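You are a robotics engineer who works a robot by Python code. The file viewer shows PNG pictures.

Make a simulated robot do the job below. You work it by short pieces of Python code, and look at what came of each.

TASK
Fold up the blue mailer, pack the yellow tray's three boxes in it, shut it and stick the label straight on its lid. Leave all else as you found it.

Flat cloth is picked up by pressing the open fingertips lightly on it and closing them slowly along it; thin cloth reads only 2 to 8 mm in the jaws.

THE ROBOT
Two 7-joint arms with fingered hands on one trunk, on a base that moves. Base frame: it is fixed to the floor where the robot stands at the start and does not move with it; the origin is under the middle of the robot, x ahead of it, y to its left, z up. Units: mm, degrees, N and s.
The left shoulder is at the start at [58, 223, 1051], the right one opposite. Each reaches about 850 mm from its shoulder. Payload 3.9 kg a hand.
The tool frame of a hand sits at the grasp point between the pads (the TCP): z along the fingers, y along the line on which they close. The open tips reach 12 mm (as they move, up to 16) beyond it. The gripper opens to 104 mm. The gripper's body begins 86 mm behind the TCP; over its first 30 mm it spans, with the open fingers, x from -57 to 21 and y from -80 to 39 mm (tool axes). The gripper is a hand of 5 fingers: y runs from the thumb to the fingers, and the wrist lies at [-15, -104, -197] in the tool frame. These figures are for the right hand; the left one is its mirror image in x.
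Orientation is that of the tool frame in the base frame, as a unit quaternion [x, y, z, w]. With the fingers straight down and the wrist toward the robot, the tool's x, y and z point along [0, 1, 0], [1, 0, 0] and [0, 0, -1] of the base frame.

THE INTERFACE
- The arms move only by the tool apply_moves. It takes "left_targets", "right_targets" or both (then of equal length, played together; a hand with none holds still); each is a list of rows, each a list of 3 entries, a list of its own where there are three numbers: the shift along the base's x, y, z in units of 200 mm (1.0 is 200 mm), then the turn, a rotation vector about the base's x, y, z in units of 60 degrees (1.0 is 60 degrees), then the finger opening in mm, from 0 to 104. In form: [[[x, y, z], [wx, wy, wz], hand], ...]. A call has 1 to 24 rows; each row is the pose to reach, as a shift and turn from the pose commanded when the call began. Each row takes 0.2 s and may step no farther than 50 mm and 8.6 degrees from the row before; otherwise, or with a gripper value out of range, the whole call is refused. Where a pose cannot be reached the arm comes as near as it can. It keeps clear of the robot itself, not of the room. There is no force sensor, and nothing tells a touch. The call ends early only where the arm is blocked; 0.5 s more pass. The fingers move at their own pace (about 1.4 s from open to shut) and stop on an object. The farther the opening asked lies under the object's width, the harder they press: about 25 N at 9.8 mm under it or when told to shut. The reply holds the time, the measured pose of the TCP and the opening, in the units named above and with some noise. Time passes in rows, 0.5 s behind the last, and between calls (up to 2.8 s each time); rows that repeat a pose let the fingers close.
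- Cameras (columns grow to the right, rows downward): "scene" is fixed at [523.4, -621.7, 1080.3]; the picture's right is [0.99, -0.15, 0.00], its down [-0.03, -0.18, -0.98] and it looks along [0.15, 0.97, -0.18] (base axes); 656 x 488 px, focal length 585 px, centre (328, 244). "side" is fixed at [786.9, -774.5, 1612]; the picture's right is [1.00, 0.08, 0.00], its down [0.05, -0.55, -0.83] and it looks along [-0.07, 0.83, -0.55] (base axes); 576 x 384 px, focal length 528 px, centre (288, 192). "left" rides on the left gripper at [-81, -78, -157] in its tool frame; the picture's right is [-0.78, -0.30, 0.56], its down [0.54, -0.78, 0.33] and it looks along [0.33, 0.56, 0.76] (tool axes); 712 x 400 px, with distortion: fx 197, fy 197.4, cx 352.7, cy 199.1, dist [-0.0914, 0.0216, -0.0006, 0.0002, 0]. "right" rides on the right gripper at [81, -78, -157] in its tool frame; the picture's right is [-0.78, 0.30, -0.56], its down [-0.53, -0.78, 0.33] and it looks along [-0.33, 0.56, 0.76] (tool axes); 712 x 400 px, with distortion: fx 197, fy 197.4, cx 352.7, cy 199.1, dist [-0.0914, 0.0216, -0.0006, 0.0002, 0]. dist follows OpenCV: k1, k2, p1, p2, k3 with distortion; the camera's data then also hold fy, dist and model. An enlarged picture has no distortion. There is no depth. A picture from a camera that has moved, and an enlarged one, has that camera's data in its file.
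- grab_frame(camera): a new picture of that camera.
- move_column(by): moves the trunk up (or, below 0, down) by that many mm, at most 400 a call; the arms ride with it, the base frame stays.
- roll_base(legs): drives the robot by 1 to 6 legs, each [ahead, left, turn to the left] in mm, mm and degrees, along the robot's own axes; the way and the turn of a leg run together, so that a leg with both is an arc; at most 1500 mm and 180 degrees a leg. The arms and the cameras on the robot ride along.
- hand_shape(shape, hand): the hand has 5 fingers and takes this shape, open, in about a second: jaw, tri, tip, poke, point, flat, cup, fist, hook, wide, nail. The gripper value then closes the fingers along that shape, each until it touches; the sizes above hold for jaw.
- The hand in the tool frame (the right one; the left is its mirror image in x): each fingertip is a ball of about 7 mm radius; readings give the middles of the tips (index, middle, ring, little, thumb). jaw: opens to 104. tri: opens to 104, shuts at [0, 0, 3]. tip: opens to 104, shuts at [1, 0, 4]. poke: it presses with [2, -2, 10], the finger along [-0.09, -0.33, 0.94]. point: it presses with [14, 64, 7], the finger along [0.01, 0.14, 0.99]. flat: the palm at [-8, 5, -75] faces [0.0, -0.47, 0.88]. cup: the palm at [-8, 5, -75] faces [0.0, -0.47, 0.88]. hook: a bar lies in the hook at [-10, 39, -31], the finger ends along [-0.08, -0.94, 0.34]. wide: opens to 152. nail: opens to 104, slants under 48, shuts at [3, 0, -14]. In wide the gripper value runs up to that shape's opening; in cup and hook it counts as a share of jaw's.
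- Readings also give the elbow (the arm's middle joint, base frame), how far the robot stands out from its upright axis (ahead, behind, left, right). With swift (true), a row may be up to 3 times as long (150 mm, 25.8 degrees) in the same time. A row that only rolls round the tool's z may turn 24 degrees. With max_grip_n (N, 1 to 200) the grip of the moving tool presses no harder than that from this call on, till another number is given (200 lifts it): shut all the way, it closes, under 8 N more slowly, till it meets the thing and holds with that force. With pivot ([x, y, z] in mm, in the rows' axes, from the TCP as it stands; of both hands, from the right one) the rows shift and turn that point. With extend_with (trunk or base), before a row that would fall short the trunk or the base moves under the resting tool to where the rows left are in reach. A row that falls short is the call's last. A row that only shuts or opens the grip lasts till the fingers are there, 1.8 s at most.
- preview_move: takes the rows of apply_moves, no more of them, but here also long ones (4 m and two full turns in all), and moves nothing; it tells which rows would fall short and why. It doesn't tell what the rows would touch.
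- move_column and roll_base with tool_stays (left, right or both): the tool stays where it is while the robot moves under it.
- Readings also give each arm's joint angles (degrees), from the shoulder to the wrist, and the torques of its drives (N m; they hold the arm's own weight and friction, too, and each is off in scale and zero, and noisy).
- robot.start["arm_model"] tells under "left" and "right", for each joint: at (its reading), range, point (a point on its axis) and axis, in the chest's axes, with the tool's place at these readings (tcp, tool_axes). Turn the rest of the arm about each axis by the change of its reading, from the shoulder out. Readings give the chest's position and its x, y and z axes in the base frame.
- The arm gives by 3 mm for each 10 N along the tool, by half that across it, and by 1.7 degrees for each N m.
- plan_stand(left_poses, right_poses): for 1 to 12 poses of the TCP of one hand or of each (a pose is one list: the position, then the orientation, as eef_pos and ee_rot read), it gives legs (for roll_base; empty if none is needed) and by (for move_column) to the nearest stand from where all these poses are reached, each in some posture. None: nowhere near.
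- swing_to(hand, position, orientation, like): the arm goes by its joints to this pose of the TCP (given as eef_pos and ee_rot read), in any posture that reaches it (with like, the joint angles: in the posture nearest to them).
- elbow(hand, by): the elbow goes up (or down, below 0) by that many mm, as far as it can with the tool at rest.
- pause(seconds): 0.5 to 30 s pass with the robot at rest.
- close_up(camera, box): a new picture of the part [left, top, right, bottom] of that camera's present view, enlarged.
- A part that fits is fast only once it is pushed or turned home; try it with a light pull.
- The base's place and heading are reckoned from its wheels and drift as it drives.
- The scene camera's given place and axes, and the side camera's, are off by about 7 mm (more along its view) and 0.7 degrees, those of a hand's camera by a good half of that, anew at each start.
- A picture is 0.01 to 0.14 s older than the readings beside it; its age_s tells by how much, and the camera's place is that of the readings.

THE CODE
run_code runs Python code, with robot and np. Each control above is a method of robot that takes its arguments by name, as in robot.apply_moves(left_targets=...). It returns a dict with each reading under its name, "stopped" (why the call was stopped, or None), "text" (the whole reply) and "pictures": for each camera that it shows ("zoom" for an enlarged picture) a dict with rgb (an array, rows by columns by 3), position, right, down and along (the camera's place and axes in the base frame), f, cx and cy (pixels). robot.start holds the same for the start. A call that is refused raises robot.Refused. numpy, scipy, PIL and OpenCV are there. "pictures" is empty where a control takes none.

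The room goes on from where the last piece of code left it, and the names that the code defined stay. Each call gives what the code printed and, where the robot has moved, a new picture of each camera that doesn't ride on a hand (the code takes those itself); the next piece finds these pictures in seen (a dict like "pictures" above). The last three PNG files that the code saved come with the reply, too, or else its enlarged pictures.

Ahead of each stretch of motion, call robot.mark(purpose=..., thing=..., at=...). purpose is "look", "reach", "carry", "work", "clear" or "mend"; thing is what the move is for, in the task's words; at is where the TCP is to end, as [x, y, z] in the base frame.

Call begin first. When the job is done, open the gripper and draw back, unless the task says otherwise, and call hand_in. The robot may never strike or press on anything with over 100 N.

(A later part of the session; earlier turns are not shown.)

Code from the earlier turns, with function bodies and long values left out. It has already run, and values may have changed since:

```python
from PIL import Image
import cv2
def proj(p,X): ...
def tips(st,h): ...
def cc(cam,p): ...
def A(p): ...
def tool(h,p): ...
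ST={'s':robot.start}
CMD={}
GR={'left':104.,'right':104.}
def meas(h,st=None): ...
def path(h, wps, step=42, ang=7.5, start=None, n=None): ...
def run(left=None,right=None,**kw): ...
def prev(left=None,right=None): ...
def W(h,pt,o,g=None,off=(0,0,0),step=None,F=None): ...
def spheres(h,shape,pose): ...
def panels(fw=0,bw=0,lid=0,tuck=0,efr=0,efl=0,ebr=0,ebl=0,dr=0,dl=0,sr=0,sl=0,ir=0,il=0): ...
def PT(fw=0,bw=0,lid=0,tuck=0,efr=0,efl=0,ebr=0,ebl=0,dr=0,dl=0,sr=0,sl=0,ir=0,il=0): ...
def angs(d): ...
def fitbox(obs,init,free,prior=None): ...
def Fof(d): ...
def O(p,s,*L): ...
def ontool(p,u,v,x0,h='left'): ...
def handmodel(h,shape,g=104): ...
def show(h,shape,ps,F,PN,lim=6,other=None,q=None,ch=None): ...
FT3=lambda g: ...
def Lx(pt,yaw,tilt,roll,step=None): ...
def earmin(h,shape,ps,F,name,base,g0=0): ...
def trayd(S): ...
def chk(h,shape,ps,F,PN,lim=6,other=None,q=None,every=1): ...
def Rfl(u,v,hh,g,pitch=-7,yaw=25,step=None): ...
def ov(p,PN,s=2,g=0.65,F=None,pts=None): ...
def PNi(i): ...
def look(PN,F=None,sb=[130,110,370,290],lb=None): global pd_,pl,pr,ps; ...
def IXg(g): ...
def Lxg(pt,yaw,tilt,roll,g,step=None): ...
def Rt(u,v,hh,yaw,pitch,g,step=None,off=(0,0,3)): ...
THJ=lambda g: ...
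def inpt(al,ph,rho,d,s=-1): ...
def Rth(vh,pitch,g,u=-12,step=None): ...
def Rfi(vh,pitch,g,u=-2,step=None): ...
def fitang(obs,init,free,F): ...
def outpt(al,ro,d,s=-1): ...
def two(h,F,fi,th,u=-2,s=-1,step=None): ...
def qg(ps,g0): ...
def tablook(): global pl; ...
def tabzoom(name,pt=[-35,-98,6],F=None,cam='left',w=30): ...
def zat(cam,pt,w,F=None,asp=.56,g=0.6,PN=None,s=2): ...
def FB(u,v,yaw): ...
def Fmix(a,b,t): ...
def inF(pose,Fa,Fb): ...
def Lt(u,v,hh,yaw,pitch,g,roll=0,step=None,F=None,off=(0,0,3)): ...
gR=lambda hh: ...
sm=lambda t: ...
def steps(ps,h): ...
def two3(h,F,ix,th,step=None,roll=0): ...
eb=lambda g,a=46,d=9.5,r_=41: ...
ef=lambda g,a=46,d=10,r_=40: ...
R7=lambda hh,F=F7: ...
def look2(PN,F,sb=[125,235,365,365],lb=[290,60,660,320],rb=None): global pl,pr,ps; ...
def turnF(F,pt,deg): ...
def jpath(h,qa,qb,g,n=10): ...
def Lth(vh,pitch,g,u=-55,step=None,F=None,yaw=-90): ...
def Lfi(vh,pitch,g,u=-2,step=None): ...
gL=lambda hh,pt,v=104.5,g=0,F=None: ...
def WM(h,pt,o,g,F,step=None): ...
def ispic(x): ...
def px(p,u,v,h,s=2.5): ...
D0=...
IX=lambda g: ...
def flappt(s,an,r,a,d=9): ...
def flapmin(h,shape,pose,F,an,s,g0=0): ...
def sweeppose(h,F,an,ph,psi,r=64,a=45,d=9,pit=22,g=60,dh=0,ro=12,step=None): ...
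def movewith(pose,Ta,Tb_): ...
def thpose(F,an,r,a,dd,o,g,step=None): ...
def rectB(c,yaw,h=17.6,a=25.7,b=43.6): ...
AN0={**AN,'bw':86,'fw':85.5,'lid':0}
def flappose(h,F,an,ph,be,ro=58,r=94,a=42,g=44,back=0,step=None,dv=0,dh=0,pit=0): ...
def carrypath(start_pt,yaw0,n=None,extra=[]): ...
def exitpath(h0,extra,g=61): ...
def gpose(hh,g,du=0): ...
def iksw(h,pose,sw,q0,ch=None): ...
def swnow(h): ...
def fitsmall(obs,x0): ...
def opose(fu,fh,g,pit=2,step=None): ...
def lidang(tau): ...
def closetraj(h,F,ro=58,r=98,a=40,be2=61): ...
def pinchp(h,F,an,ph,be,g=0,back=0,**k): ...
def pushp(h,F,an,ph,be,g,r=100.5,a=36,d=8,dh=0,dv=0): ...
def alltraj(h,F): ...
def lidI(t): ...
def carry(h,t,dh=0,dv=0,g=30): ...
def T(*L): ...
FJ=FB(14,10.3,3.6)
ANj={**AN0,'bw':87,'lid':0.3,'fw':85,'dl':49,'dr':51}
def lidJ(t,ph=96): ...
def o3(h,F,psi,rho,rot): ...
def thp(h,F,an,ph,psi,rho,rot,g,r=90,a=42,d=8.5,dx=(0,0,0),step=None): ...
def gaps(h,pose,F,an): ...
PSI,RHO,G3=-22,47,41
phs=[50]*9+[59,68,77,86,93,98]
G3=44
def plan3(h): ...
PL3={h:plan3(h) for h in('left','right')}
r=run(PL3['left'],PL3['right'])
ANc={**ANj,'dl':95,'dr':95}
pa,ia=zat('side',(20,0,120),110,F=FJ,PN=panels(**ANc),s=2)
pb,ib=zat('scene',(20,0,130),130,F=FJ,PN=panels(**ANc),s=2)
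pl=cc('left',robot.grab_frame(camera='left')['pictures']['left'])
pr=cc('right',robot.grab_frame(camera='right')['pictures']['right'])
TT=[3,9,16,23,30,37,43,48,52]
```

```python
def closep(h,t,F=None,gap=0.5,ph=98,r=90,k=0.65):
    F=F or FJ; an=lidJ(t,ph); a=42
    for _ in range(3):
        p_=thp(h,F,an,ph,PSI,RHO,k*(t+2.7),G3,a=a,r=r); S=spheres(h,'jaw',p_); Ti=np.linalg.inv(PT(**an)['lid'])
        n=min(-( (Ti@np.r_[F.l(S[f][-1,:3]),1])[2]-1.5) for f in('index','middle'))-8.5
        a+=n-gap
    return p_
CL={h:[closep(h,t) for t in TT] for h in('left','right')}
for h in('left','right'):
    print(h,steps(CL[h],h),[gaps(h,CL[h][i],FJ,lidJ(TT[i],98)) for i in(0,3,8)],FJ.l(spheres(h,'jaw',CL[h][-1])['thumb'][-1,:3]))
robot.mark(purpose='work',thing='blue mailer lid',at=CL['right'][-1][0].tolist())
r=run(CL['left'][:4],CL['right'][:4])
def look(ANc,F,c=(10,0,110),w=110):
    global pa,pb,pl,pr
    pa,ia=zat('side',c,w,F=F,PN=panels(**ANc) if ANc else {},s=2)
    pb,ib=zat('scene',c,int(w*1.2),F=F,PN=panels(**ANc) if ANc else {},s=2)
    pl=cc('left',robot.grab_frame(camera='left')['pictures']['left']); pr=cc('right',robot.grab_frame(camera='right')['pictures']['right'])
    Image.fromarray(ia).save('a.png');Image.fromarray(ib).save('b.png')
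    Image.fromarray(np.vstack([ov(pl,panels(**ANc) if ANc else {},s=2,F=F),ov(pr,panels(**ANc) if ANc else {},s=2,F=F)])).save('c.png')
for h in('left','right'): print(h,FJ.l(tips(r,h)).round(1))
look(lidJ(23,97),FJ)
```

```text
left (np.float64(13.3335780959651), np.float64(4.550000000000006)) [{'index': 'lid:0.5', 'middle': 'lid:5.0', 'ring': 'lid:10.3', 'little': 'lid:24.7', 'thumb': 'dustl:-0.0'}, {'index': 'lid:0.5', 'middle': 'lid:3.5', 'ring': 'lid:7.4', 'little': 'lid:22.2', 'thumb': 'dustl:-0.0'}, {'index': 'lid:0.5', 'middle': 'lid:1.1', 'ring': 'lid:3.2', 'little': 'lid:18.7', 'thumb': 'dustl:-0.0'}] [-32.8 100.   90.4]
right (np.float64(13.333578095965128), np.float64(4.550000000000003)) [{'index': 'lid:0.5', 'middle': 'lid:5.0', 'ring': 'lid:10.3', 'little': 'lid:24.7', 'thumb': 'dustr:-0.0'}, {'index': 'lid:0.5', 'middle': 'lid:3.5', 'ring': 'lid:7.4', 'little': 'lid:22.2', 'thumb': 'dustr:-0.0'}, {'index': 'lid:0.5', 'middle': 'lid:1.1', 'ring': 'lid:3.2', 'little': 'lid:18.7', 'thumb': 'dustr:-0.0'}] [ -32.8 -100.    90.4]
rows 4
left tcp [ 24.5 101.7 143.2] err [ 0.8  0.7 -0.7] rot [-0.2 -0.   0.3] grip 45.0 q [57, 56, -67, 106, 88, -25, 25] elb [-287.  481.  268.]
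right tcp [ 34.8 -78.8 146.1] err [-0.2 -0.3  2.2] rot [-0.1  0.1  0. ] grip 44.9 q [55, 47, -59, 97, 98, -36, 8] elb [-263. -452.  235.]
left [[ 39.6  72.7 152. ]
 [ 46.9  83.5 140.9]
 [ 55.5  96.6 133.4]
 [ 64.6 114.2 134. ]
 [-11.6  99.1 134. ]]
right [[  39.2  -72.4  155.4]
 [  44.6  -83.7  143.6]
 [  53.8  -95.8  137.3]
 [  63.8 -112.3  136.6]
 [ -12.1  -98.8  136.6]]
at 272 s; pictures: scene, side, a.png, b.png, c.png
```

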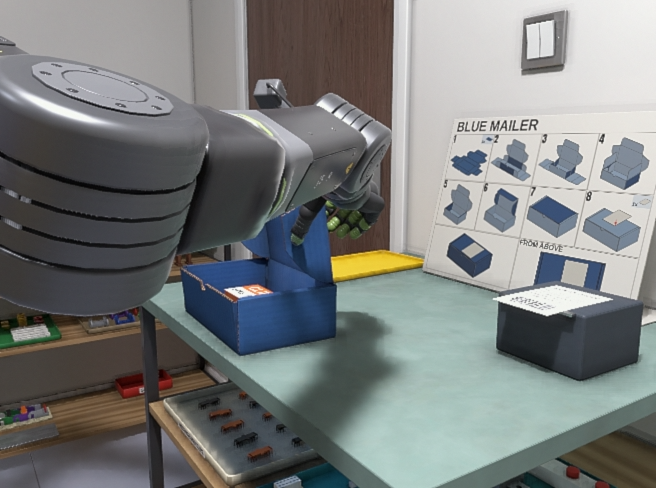

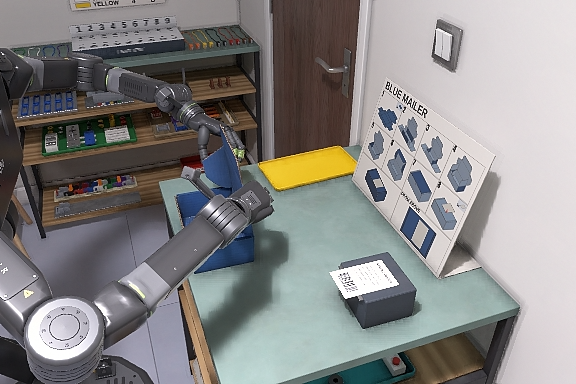

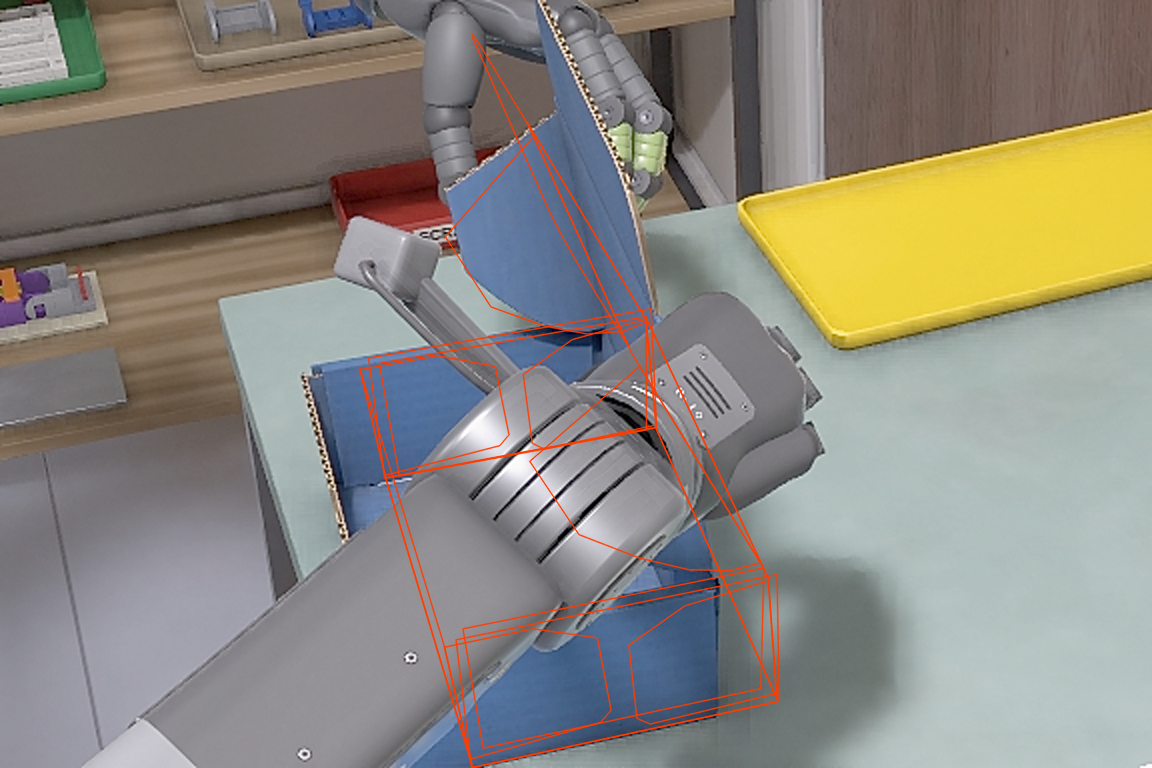

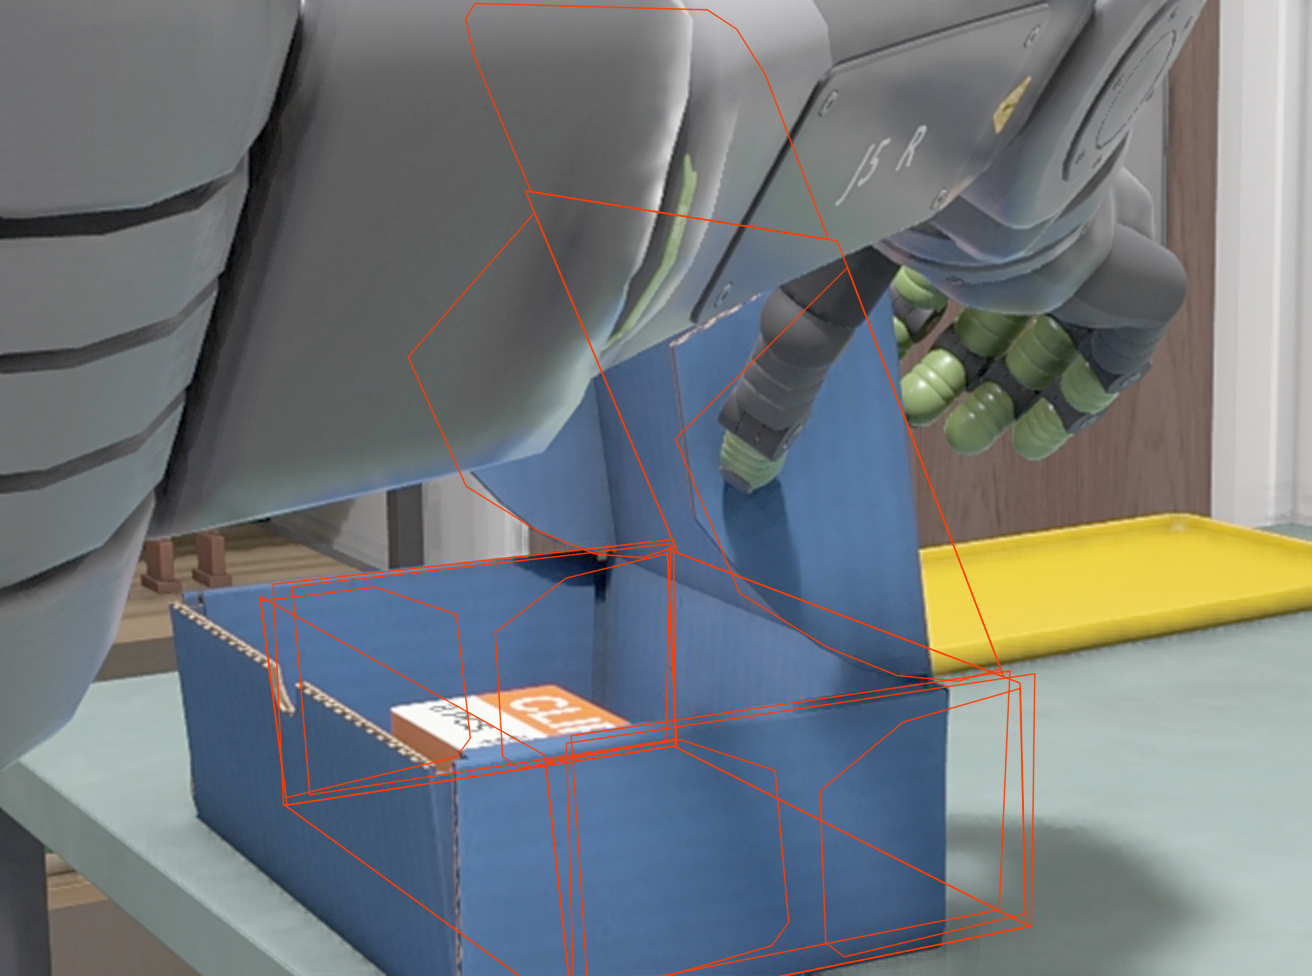

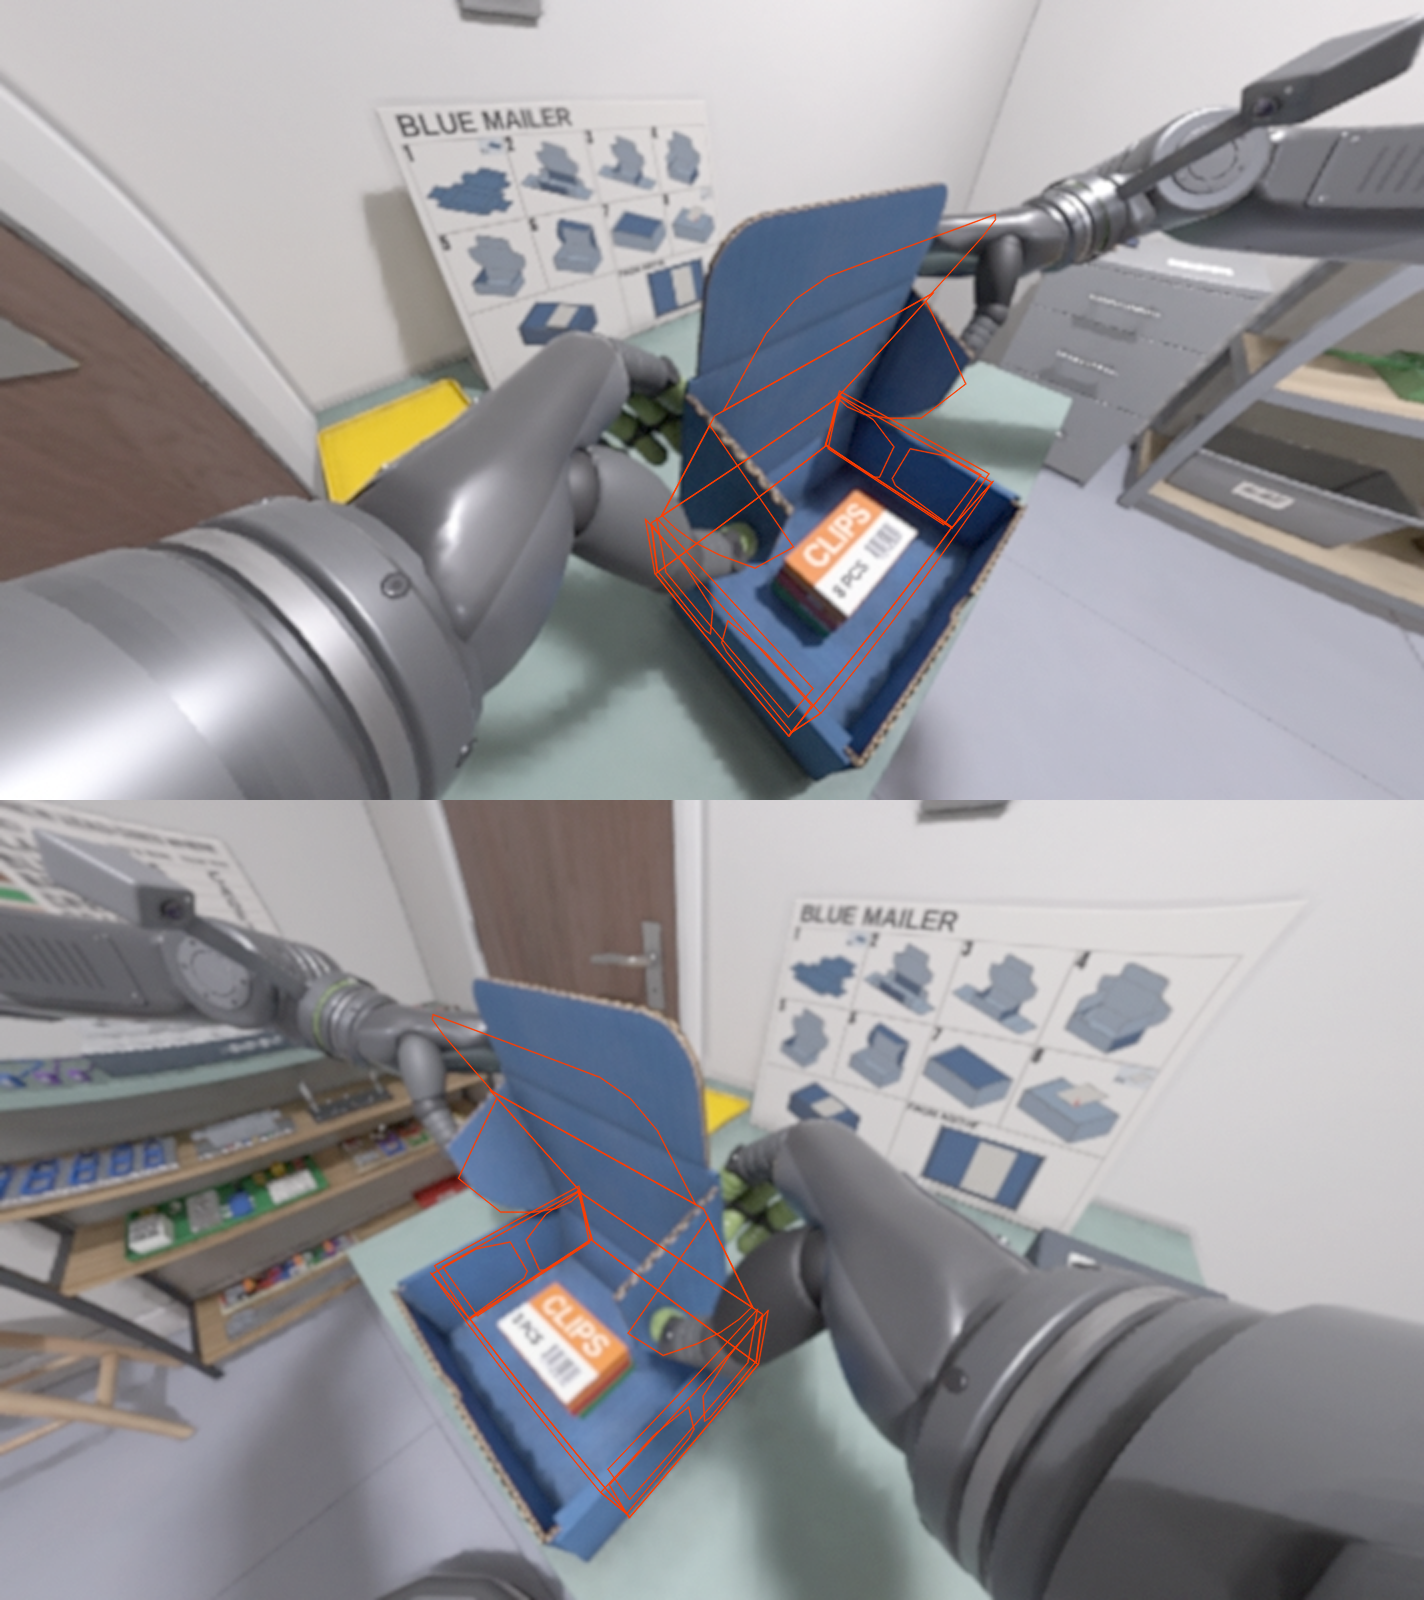

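```python
obs=O(pa,2,(447,189,'dustl',(237,156,1.5)),(462,267,'dustl',(192,156,1.5)),(556,113,'dustl',(257,97.5,1.5)),(718,715,'floor',(67.5,-108.5,0)),(718,590,'outr',(68,-177.5,0.5)),(305,376,'front',(-134.5,105.5,1.5)))+\
O(pb,2,(672,346,'dustr',(237,-156,1.5)),(695,518,'dustr',(192,-156,1.5)),(172,605,'front',(-134.5,105.5,1.5)),(438,770,'front',(-134.5,-105.5,1.5)),(198,817,'floor',(-67,105.5,0)),(944,943,'floor',(67.5,-108.5,0)),(947,689,'outr',(68,-177.5,0.5)))+\
O(pr,2,(450,1142-800,'dustl',(237,156,1.5)),(505,1076-800,'lid',(264.5,97.5,1.5)),(719,1172-800,'lid',(264.5,-97.5,1.5)),(399,1292-800,'front',(-134.5,105.5,1.5)),(553,1538-800,'front',(-134.5,-105.5,1.5)),(617,1297-800,'dustr',(237,-156,1.5)))+\
O(pl,2,(972,362,'dustr',(237,-156,1.5)),(688,384,'lid',(264.5,97.5,1.5)),(910,285,'lid',(264.5,-97.5,1.5)),(858,765,'front',(-134.5,105.5,1.5)),(1021,506,'front',(-134.5,-105.5,1.5)),(791,513,'dustl',(237,156,1.5)))
d=fitbox(obs,{**D0,'u':-10,'v':8,'yaw':4,'dl':98,'dr':98,'fw':85.5,'bw':89,'lid':8},['u','v','yaw','bw','lid','fw','dl','dr'])
FK=FB(d['u'],d['v'],d['yaw']); ANk=angs(d)
for h in('left','right'):
    X=FK.l(tips(ST['s'],h)); Ti=np.linalg.inv(PT(**ANk)['lid']); print(h,[((Ti@np.r_[x,1])[:3]-[134.5,0,1.5]).round(1) for x in X[[0,1,4]]])
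p4,i4=zat('left',(50,-100,75),25,F=FK,PN={},s=1,g=0.45)
p5,i5=zat('right',(50,100,75),25,F=FK,PN={},s=1,g=0.5)
p6,i6=zat('left',(50,100,75),30,F=FK,PN={},s=1,g=0.45)
p7,i7=zat('right',(50,-100,75),30,F=FK,PN={},s=1,g=0.5)
Image.fromarray(np.vstack([np.hstack([i4,i5]),np.hstack([i6,i7])])).save('a.png')
pa2,ia=zat('side',(50,-100,80),22,F=FK,PN={},s=1,g=0.5)
pa3,ia3=zat('side',(50,100,80),22,F=FK,PN={},s=1,g=0.5)
pb2,ib=zat('scene',(45,-100,80),40,F=FK,PN={},s=1,g=0.5)
pb3,ib3=zat('scene',(45,100,80),40,F=FK,PN={},s=1,g=0.5)
Image.fromarray(np.hstack([ia,ia3])).save('b.png');Image.fromarray(np.hstack([ib,ib3])).save('c.png')
```

```text
{'u': -12.3, 'v': 10.6, 'yaw': 3.3, 'bw': 86.8, 'lid': 10.7, 'fw': 85.9, 'dl': 95.6, 'dr': 99.4} res [1.1 2.5 1.3 0.1 2.6 1.6 0.4 0.6 1.7 1.  1.9 1.  1.  3.4 4.4 1.1 3.2 1.8 2.  4.1 1.1 8.8 2.  4.8 0.7]
left [array([83.1, 71.1, -5.7]), array([ 71.1,  81.9, -11.4]), array([71.9, 97.2, 47.6])]
right [array([ 86.4, -74. ,  -6.5]), array([ 73.9, -85.3, -10.3]), array([  74.5, -100.7,   46.6])]
at 272 s; pictures: a.png, b.png, c.png
```

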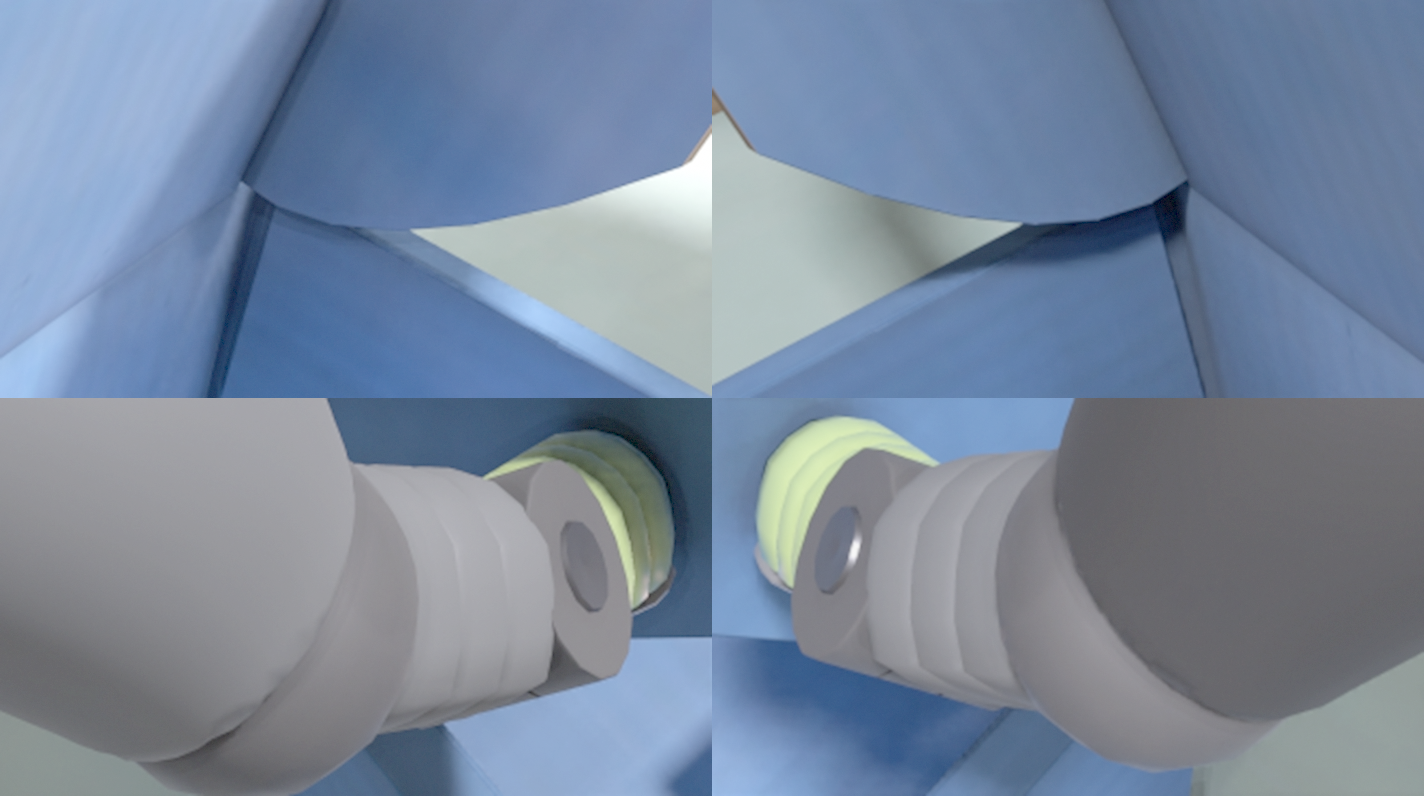

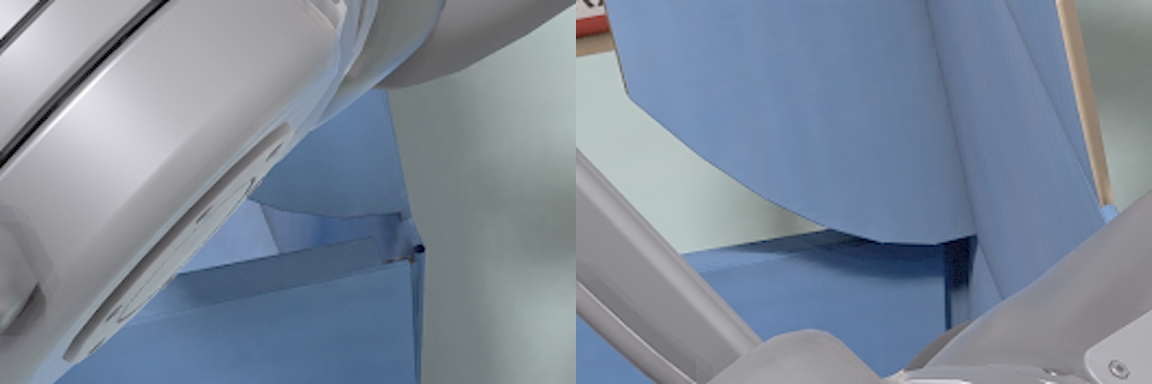

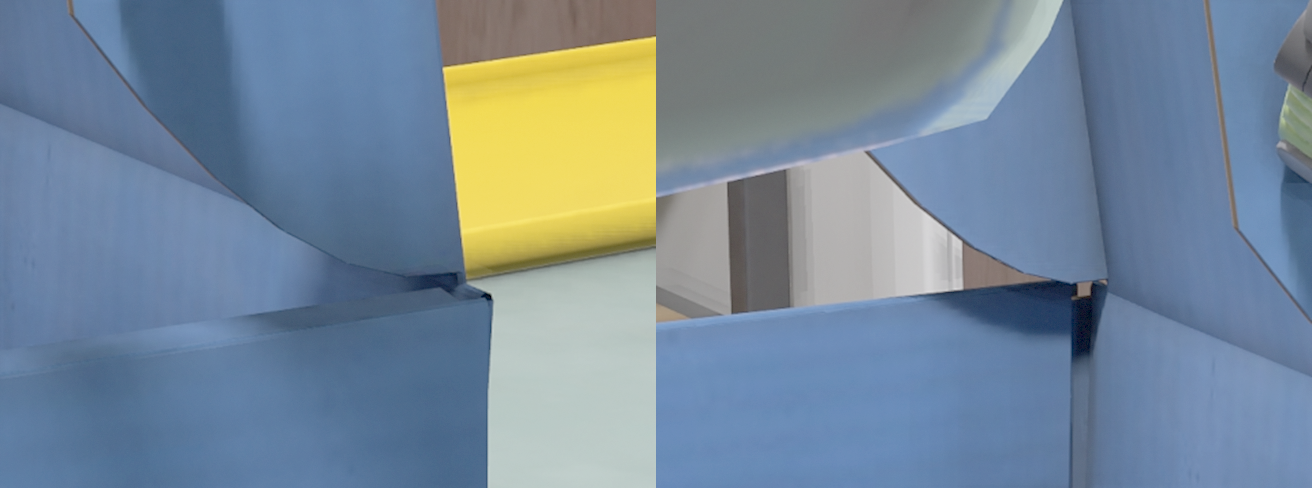

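```python
r=ST['s']; tr=tips(r,'right'); tl=tips(r,'left')
def circ(p,im,Ps,s=2,R_=7.5):
    for P in Ps:
        c=proj(p,P)*s; rad=R_*p['f']/((P-p['position'])@p['along'])*s
        cv2.circle(im,(int(c[0]),int(c[1])),int(rad),(255,0,0),1)
        n=FK.R@np.array([0.15,1,0]); c2=proj(p,P+n*R_*np.sign(-FK.l(P)[1]))*s; cv2.circle(im,(int(c2[0]),int(c2[1])),4,(0,0,255),-1)
    return im
p1,i1=zat('scene',FK.l(tr[4])+[3,0,8],28,F=FK,PN={},s=2,g=0.6)
p2,i2=zat('right',FK.l(tr[4]),36,F=FK,PN={},s=2,g=0.6)
p3,i3=zat('left',FK.l(tl[4]),36,F=FK,PN={},s=2,g=0.5)
Image.fromarray(circ(p1,i1,[tr[4]])).save('a.png');Image.fromarray(circ(p2,i2,[tr[4]])).save('b.png');Image.fromarray(circ(p3,i3,[tl[4]])).save('c.png')
Rm=meas('right')[1]; print('n in tool',Rm.T@FK.R@np.array([0.15,1,0])/1.011, r['right_fingertips'])
for p in(p1,p2): 
    v_=tr[4]-p['position']; v_/=np.linalg.norm(v_); print('view in tool',Rm.T@v_,'right',Rm.T@p['right'],'down',Rm.T@p['down'],'view in box',FK.R.T@v_)
```

```text
n in tool [0.6 0.5 0.7] [[6.2, 30.5, 3.6], [-10.8, 27.9, 4.3], [-26.5, 29.9, 0.1], [-42.0, 32.4, -11.2], [1.0, -29.9, 3.0]]
view in tool [0.2 0.7 0.7] right [-0.7  0.6 -0.4] down [-0.7 -0.4  0.6] view in box [ 0.5  0.9 -0.2]
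view in tool [-0.4  0.3  0.9] right [-0.8  0.3 -0.6] down [-0.5 -0.8  0.3] view in box [ 0.4  0.4 -0.8]
at 272 s; pictures: a.png, b.png, c.png
```

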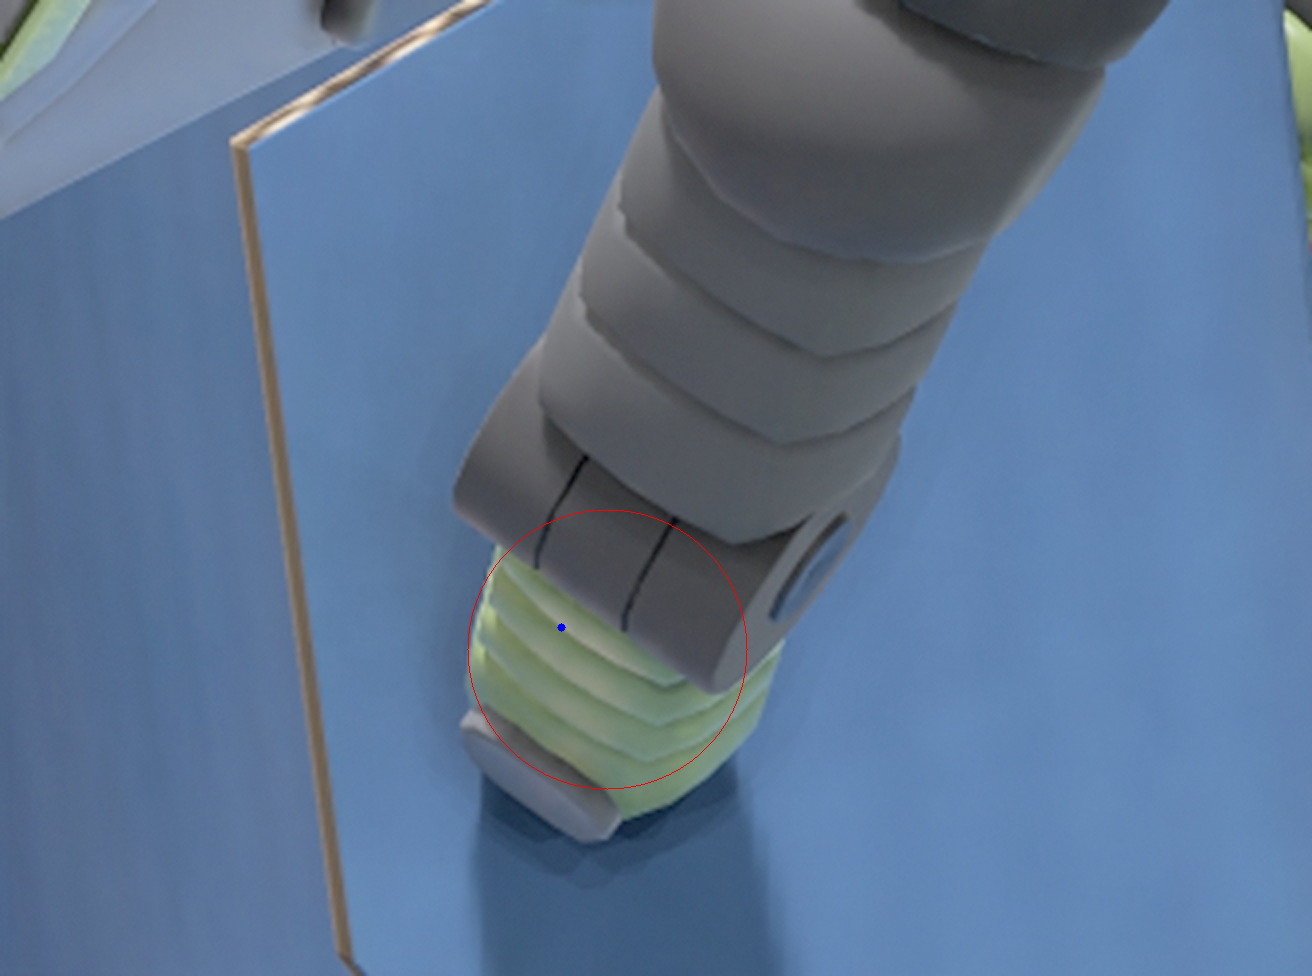

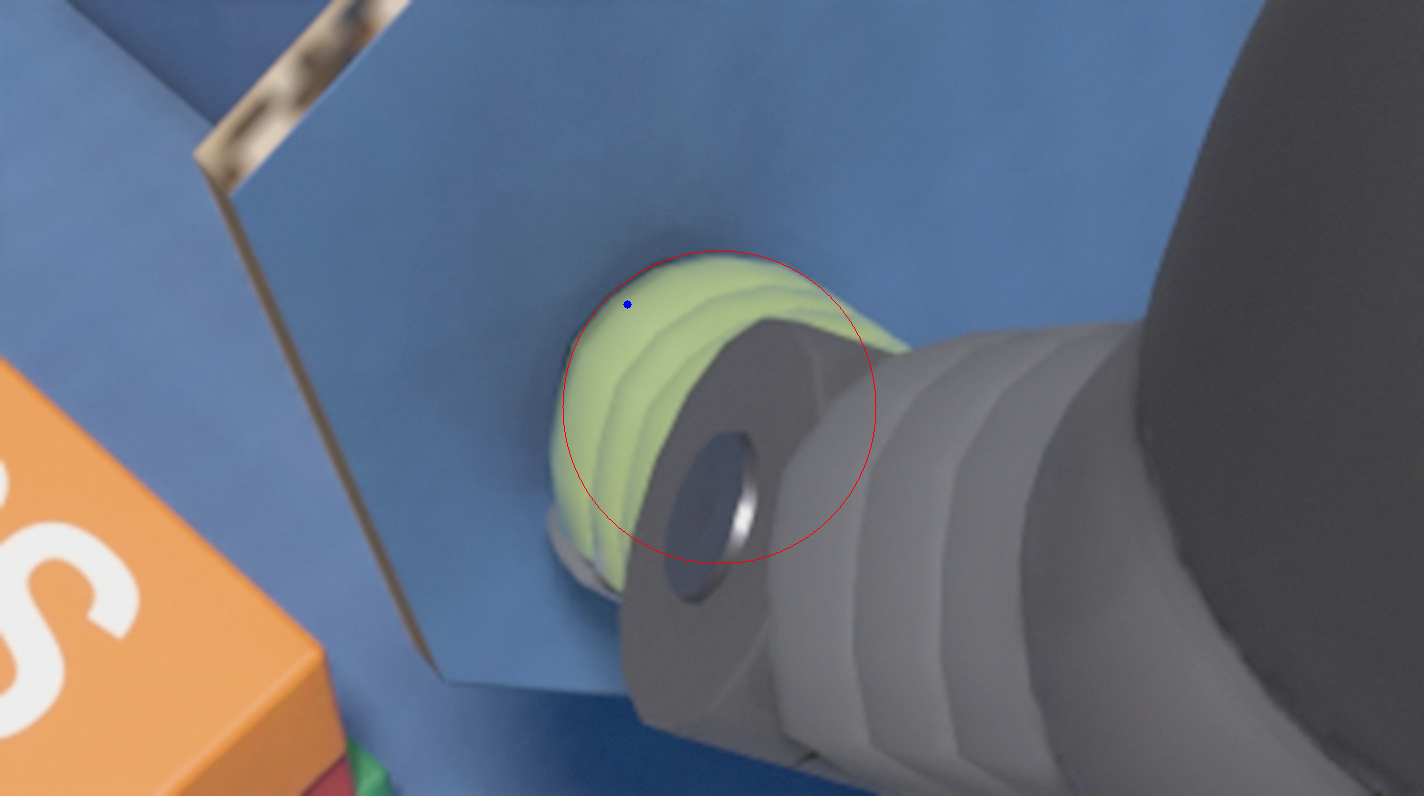

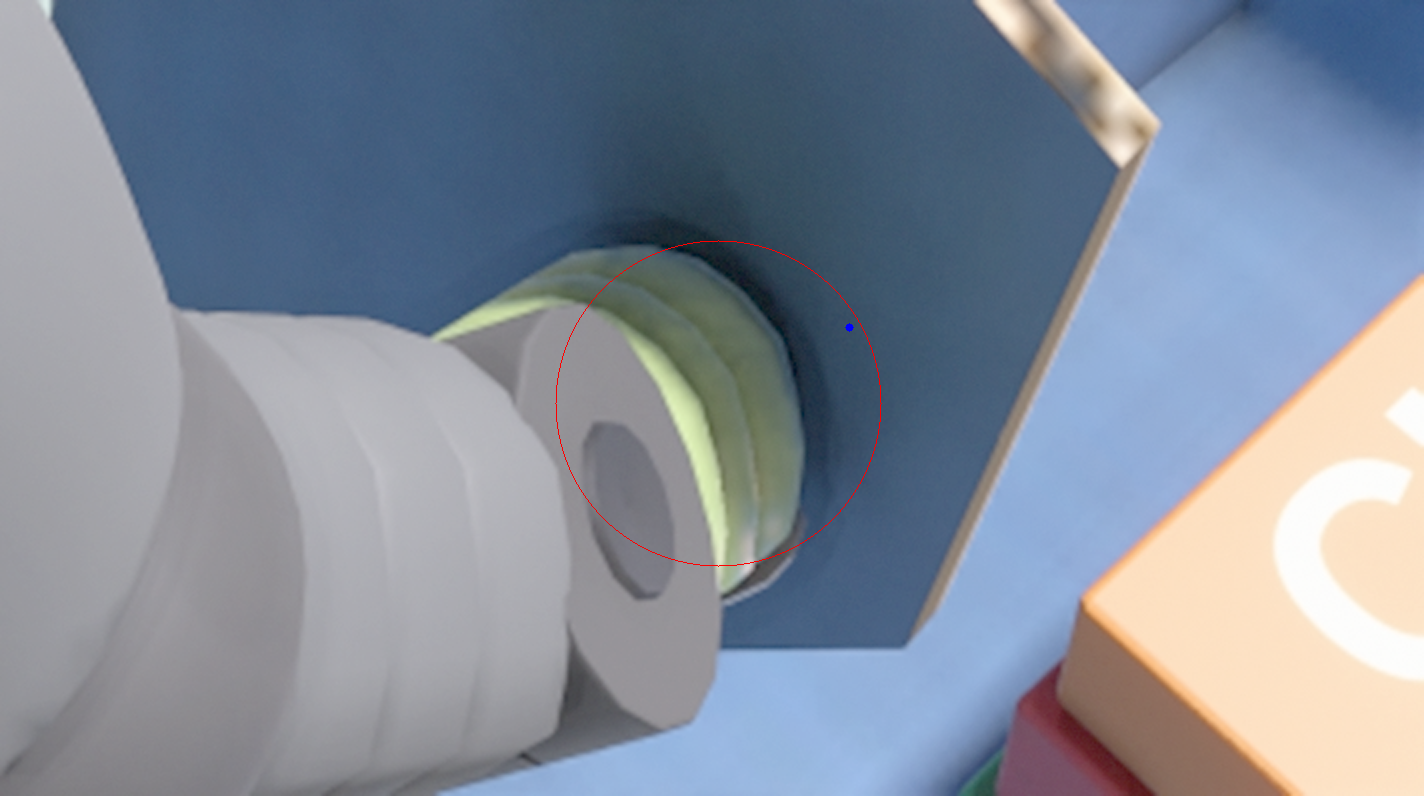

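```python
FK=FB(-12.3,8.8,3.4); ANk={**AN0,'bw':86.8,'lid':10.7,'fw':86,'dl':97,'dr':97}
def lidc(F,an,P): return (np.linalg.inv(PT(**an)['lid'])@np.r_[F.l(P),1])[:3]-[134.5,0,1.5]
def lidp(an,r,v,n): return (PT(**an)['lid']@[134.5+r,v,1.5+n,1])[:3]
for h in('left','right'):
    print(h,'cmd thumb',lidc(FK,ANk,CMD[h][0]+CMD[h][1]@tool(h,THJ(44))),'cmd idx',lidc(FK,ANk,CMD[h][0]+CMD[h][1]@tool(h,IX(44))),'meas',[lidc(FK,ANk,x).round(1) for x in tips(ST['s'],h)[[4,0]]])
    print(ST['s'][h+'_fingertips'])
def sq(h,F,an,r,v,a,psi,rho,rot,nidx=-4.5,g=None):
    s=1 if h=='left' else -1; Rw=o3(h,F,psi,rho,rot)
    if g is None:
        g=20.
        for _ in range(6):
            p_=W(h,lidp(an,r,s*v,a),Rw,g,THJ(g),F=F); n=lidc(F,an,p_[0]+Rw@tool(h,IX(g)))[2]; g+=(n-nidx)*1.2
        g=float(np.clip(g,0,104))
    return W(h,lidp(an,r,s*v,a),Rw,g,THJ(g),F=F)
SL=[(73,99.8,40,-26),(72.5,100.5,33,-30),(72,101.2,26,-34),(71.5,101.7,20,-37),(71,102,15,-40)]
for h in('left','right'):
    ps=[sq(h,FK,ANk,r_,v_,a_,psi,RHO,17) for r_,v_,a_,psi in SL]; print(h,steps(ps,h)); q=np.array(ST['s'][h+'_joint angles']); sw0=swnow(h)
    for p_ in ps:
        q,e,sw,E_=iksw(h,p_,sw0,q); S=spheres(h,'jaw',p_)
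        print(round(p_[2],1),q.round(0),round(e,1),[lidc(FK,ANk,S[k][-1,:3]).round(0) for k in('thumb','index','middle')],gaps(h,p_,FK,ANk))
```

```text
left cmd thumb [72.3 99.7 47.1] cmd idx [84.1 72.9 -4.8] meas [array([71.9, 99. , 47.4]), array([83.1, 72.8, -5.8])]
[[-6.3, 29.8, 4.3], [10.8, 29.3, 4.6], [27.7, 30.1, 0.6], [42.6, 31.9, -12.3], [-1.4, -30.4, 2.7]]
right cmd thumb [ 72.2 -99.9  46.4] cmd idx [ 84.1 -72.7  -5.3] meas [array([ 74.5, -98.9,  46.8]), array([ 86.4, -72.4,  -6.4])]
[[6.2, 30.5, 3.6], [-10.8, 27.9, 4.3], [-26.5, 29.9, 0.1], [-42.0, 32.4, -11.2], [1.0, -29.9, 3.0]]
left (np.float64(3.9754737051274645), np.float64(4.202175234166564))
38.1 [ 59.  55. -68. 102.  99. -28.  12.] 0.0 [array([ 73., 100.,  40.]), array([84., 71., -5.]), array([ 72.,  82., -12.])] {'index': 'lid:-3.6', 'middle': 'lid:3.4', 'ring': 'lid:11.1', 'thumb': 'dustl:-1.3'}
32.2 [ 61.  53. -69.  98. 107. -32.   3.] 0.0 [array([ 73., 100.,  33.]), array([82., 72., -5.]), array([ 71.,  82., -13.])] {'index': 'lid:-3.6', 'middle': 'lid:4.1', 'ring': 'lid:12.7', 'thumb': 'dustl:-1.5'}
26.2 [ 64.  52. -70.  94. 113. -36.  -5.] 0.0 [array([ 72., 101.,  26.]), array([80., 73., -5.]), array([ 69.,  83., -13.])] {'index': 'lid:-3.6', 'middle': 'lid:4.8', 'ring': 'lid:14.1', 'thumb': 'dustl:-1.7'}
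20.4 [ 65.  50. -71.  91. 116. -39. -10.] 0.0 [array([ 72., 102.,  20.]), array([79., 75., -5.]), array([ 68.,  85., -14.])] {'index': 'lid:-3.6', 'middle': 'lid:5.3', 'ring': 'lid:15.2', 'thumb': 'dustl:-1.9'}
15.6 [ 67.  49. -72.  88. 119. -43. -14.] 0.0 [array([ 71., 102.,  15.]), array([77., 77., -5.]), array([ 66.,  86., -14.])] {'index': 'lid:-3.6', 'middle': 'lid:5.8', 'ring': 'lid:16.2', 'thumb': 'dustl:-2.2'}
right (np.float64(3.9754737051277056), np.float64(4.0000000000000115))
38.1 [ 57.  46. -61.  93. 103. -38.   1.] 0.0 [array([  73., -100.,   40.]), array([ 84., -71.,  -5.]), array([ 72., -82., -12.])] {'index': 'lid:-3.6', 'middle': 'lid:3.4', 'ring': 'lid:11.1', 'thumb': 'dustr:-1.3'}
32.2 [ 59.  44. -62.  89. 108. -42.  -5.] 0.0 [array([  73., -101.,   33.]), array([ 82., -72.,  -5.]), array([ 71., -82., -13.])] {'index': 'lid:-3.6', 'middle': 'lid:4.1', 'ring': 'lid:12.7', 'thumb': 'dustr:-1.5'}
26.2 [ 61.  42. -63.  85. 112. -47. -11.] 0.0 [array([  72., -101.,   26.]), array([ 80., -73.,  -5.]), array([ 69., -83., -13.])] {'index': 'lid:-3.6', 'middle': 'lid:4.8', 'ring': 'lid:14.1', 'thumb': 'dustr:-1.7'}
20.4 [ 63.  41. -63.  82. 115. -50. -15.] 0.0 [array([  72., -102.,   20.]), array([ 79., -75.,  -5.]), array([ 68., -85., -14.])] {'index': 'lid:-3.6', 'middle': 'lid:5.3', 'ring': 'lid:15.2', 'thumb': 'dustr:-1.9'}
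15.6 [ 65.  39. -64.  78. 117. -53. -19.] 0.0 [array([  71., -102.,   15.]), array([ 77., -77.,  -5.]), array([ 66., -86., -14.])] {'index': 'lid:-3.6', 'middle': 'lid:5.8', 'ring': 'lid:16.2', 'thumb': 'dustr:-2.2'}
at 272 s; pictures: none, as the robot has not moved
```

```python
SL=[(73,100.3,39,-26.5),(72.5,101.2,31,-31),(72,102.2,23,-35.5),(71.5,103.2,15,-40)]
L=[sq('left',FK,ANk,r_,v_,a_,psi,RHO,17) for r_,v_,a_,psi in SL]; R=[sq('right',FK,ANk,r_,v_,a_,psi,RHO,17) for r_,v_,a_,psi in SL]
tq0={h:np.array(ST['s'][h+'_joint torques']) for h in('left','right')}
robot.mark(purpose='mend',thing='blue mailer lid',at=R[-1][0].tolist())
r=run(L,R)
for h in('left','right'):
    g=GR[h]; print(h,g,'cmd',[lidc(FK,ANk,CMD[h][0]+CMD[h][1]@tool(h,o)).round(1) for o in(THJ(g),IX(g))],'meas',[lidc(FK,ANk,x).round(1) for x in tips(r,h)[[4,0]]],r[h+'_fingertips'])
look(ANk,FK)
```

```text
rows 4
left tcp [ 43.2 107.8 143.6] err [2.6 1.5 0.7] rot [-0.3  0.1  0.1] grip 21.9 q [60, 47, -60, 88, 112, -48, -10] elb [-250.  448.  256.]
right tcp [ 51.6 -82.2 145.7] err [-0.2 -0.5  2.8] rot [-0.   0.1 -0.1] grip 20.0 q [60, 38, -56, 79, 111, -57, -16] elb [-219. -410.  239.]
left 15.598623217250971 cmd [array([ 71.5, 103.2,  15. ]), array([78.2, 79.4, -4.5])] meas [array([77.2, 99.8,  5.8]), array([79.1, 81.1, -8.8])] [[-5.3, 16.1, 2.3], [9.6, 13.5, 0.5], [26.7, 15.9, 0.4], [43.4, 17.9, -12.1], [-2.4, -7.2, -1.7]]
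right 15.598623217251241 cmd [array([  71.5, -103.2,   15. ]), array([ 78.2, -79.4,  -4.5])] meas [array([ 79.2, -98.8,   9.7]), array([ 81.3, -78.7,  -7.9])] [[5.1, 18.3, 2.7], [-11.3, 9.6, 1.3], [-27.2, 13.3, 0.3], [-41.9, 15.7, -11.8], [2.9, -8.2, -0.8]]
at 273 s; pictures: scene, side, a.png, b.png, c.png
```

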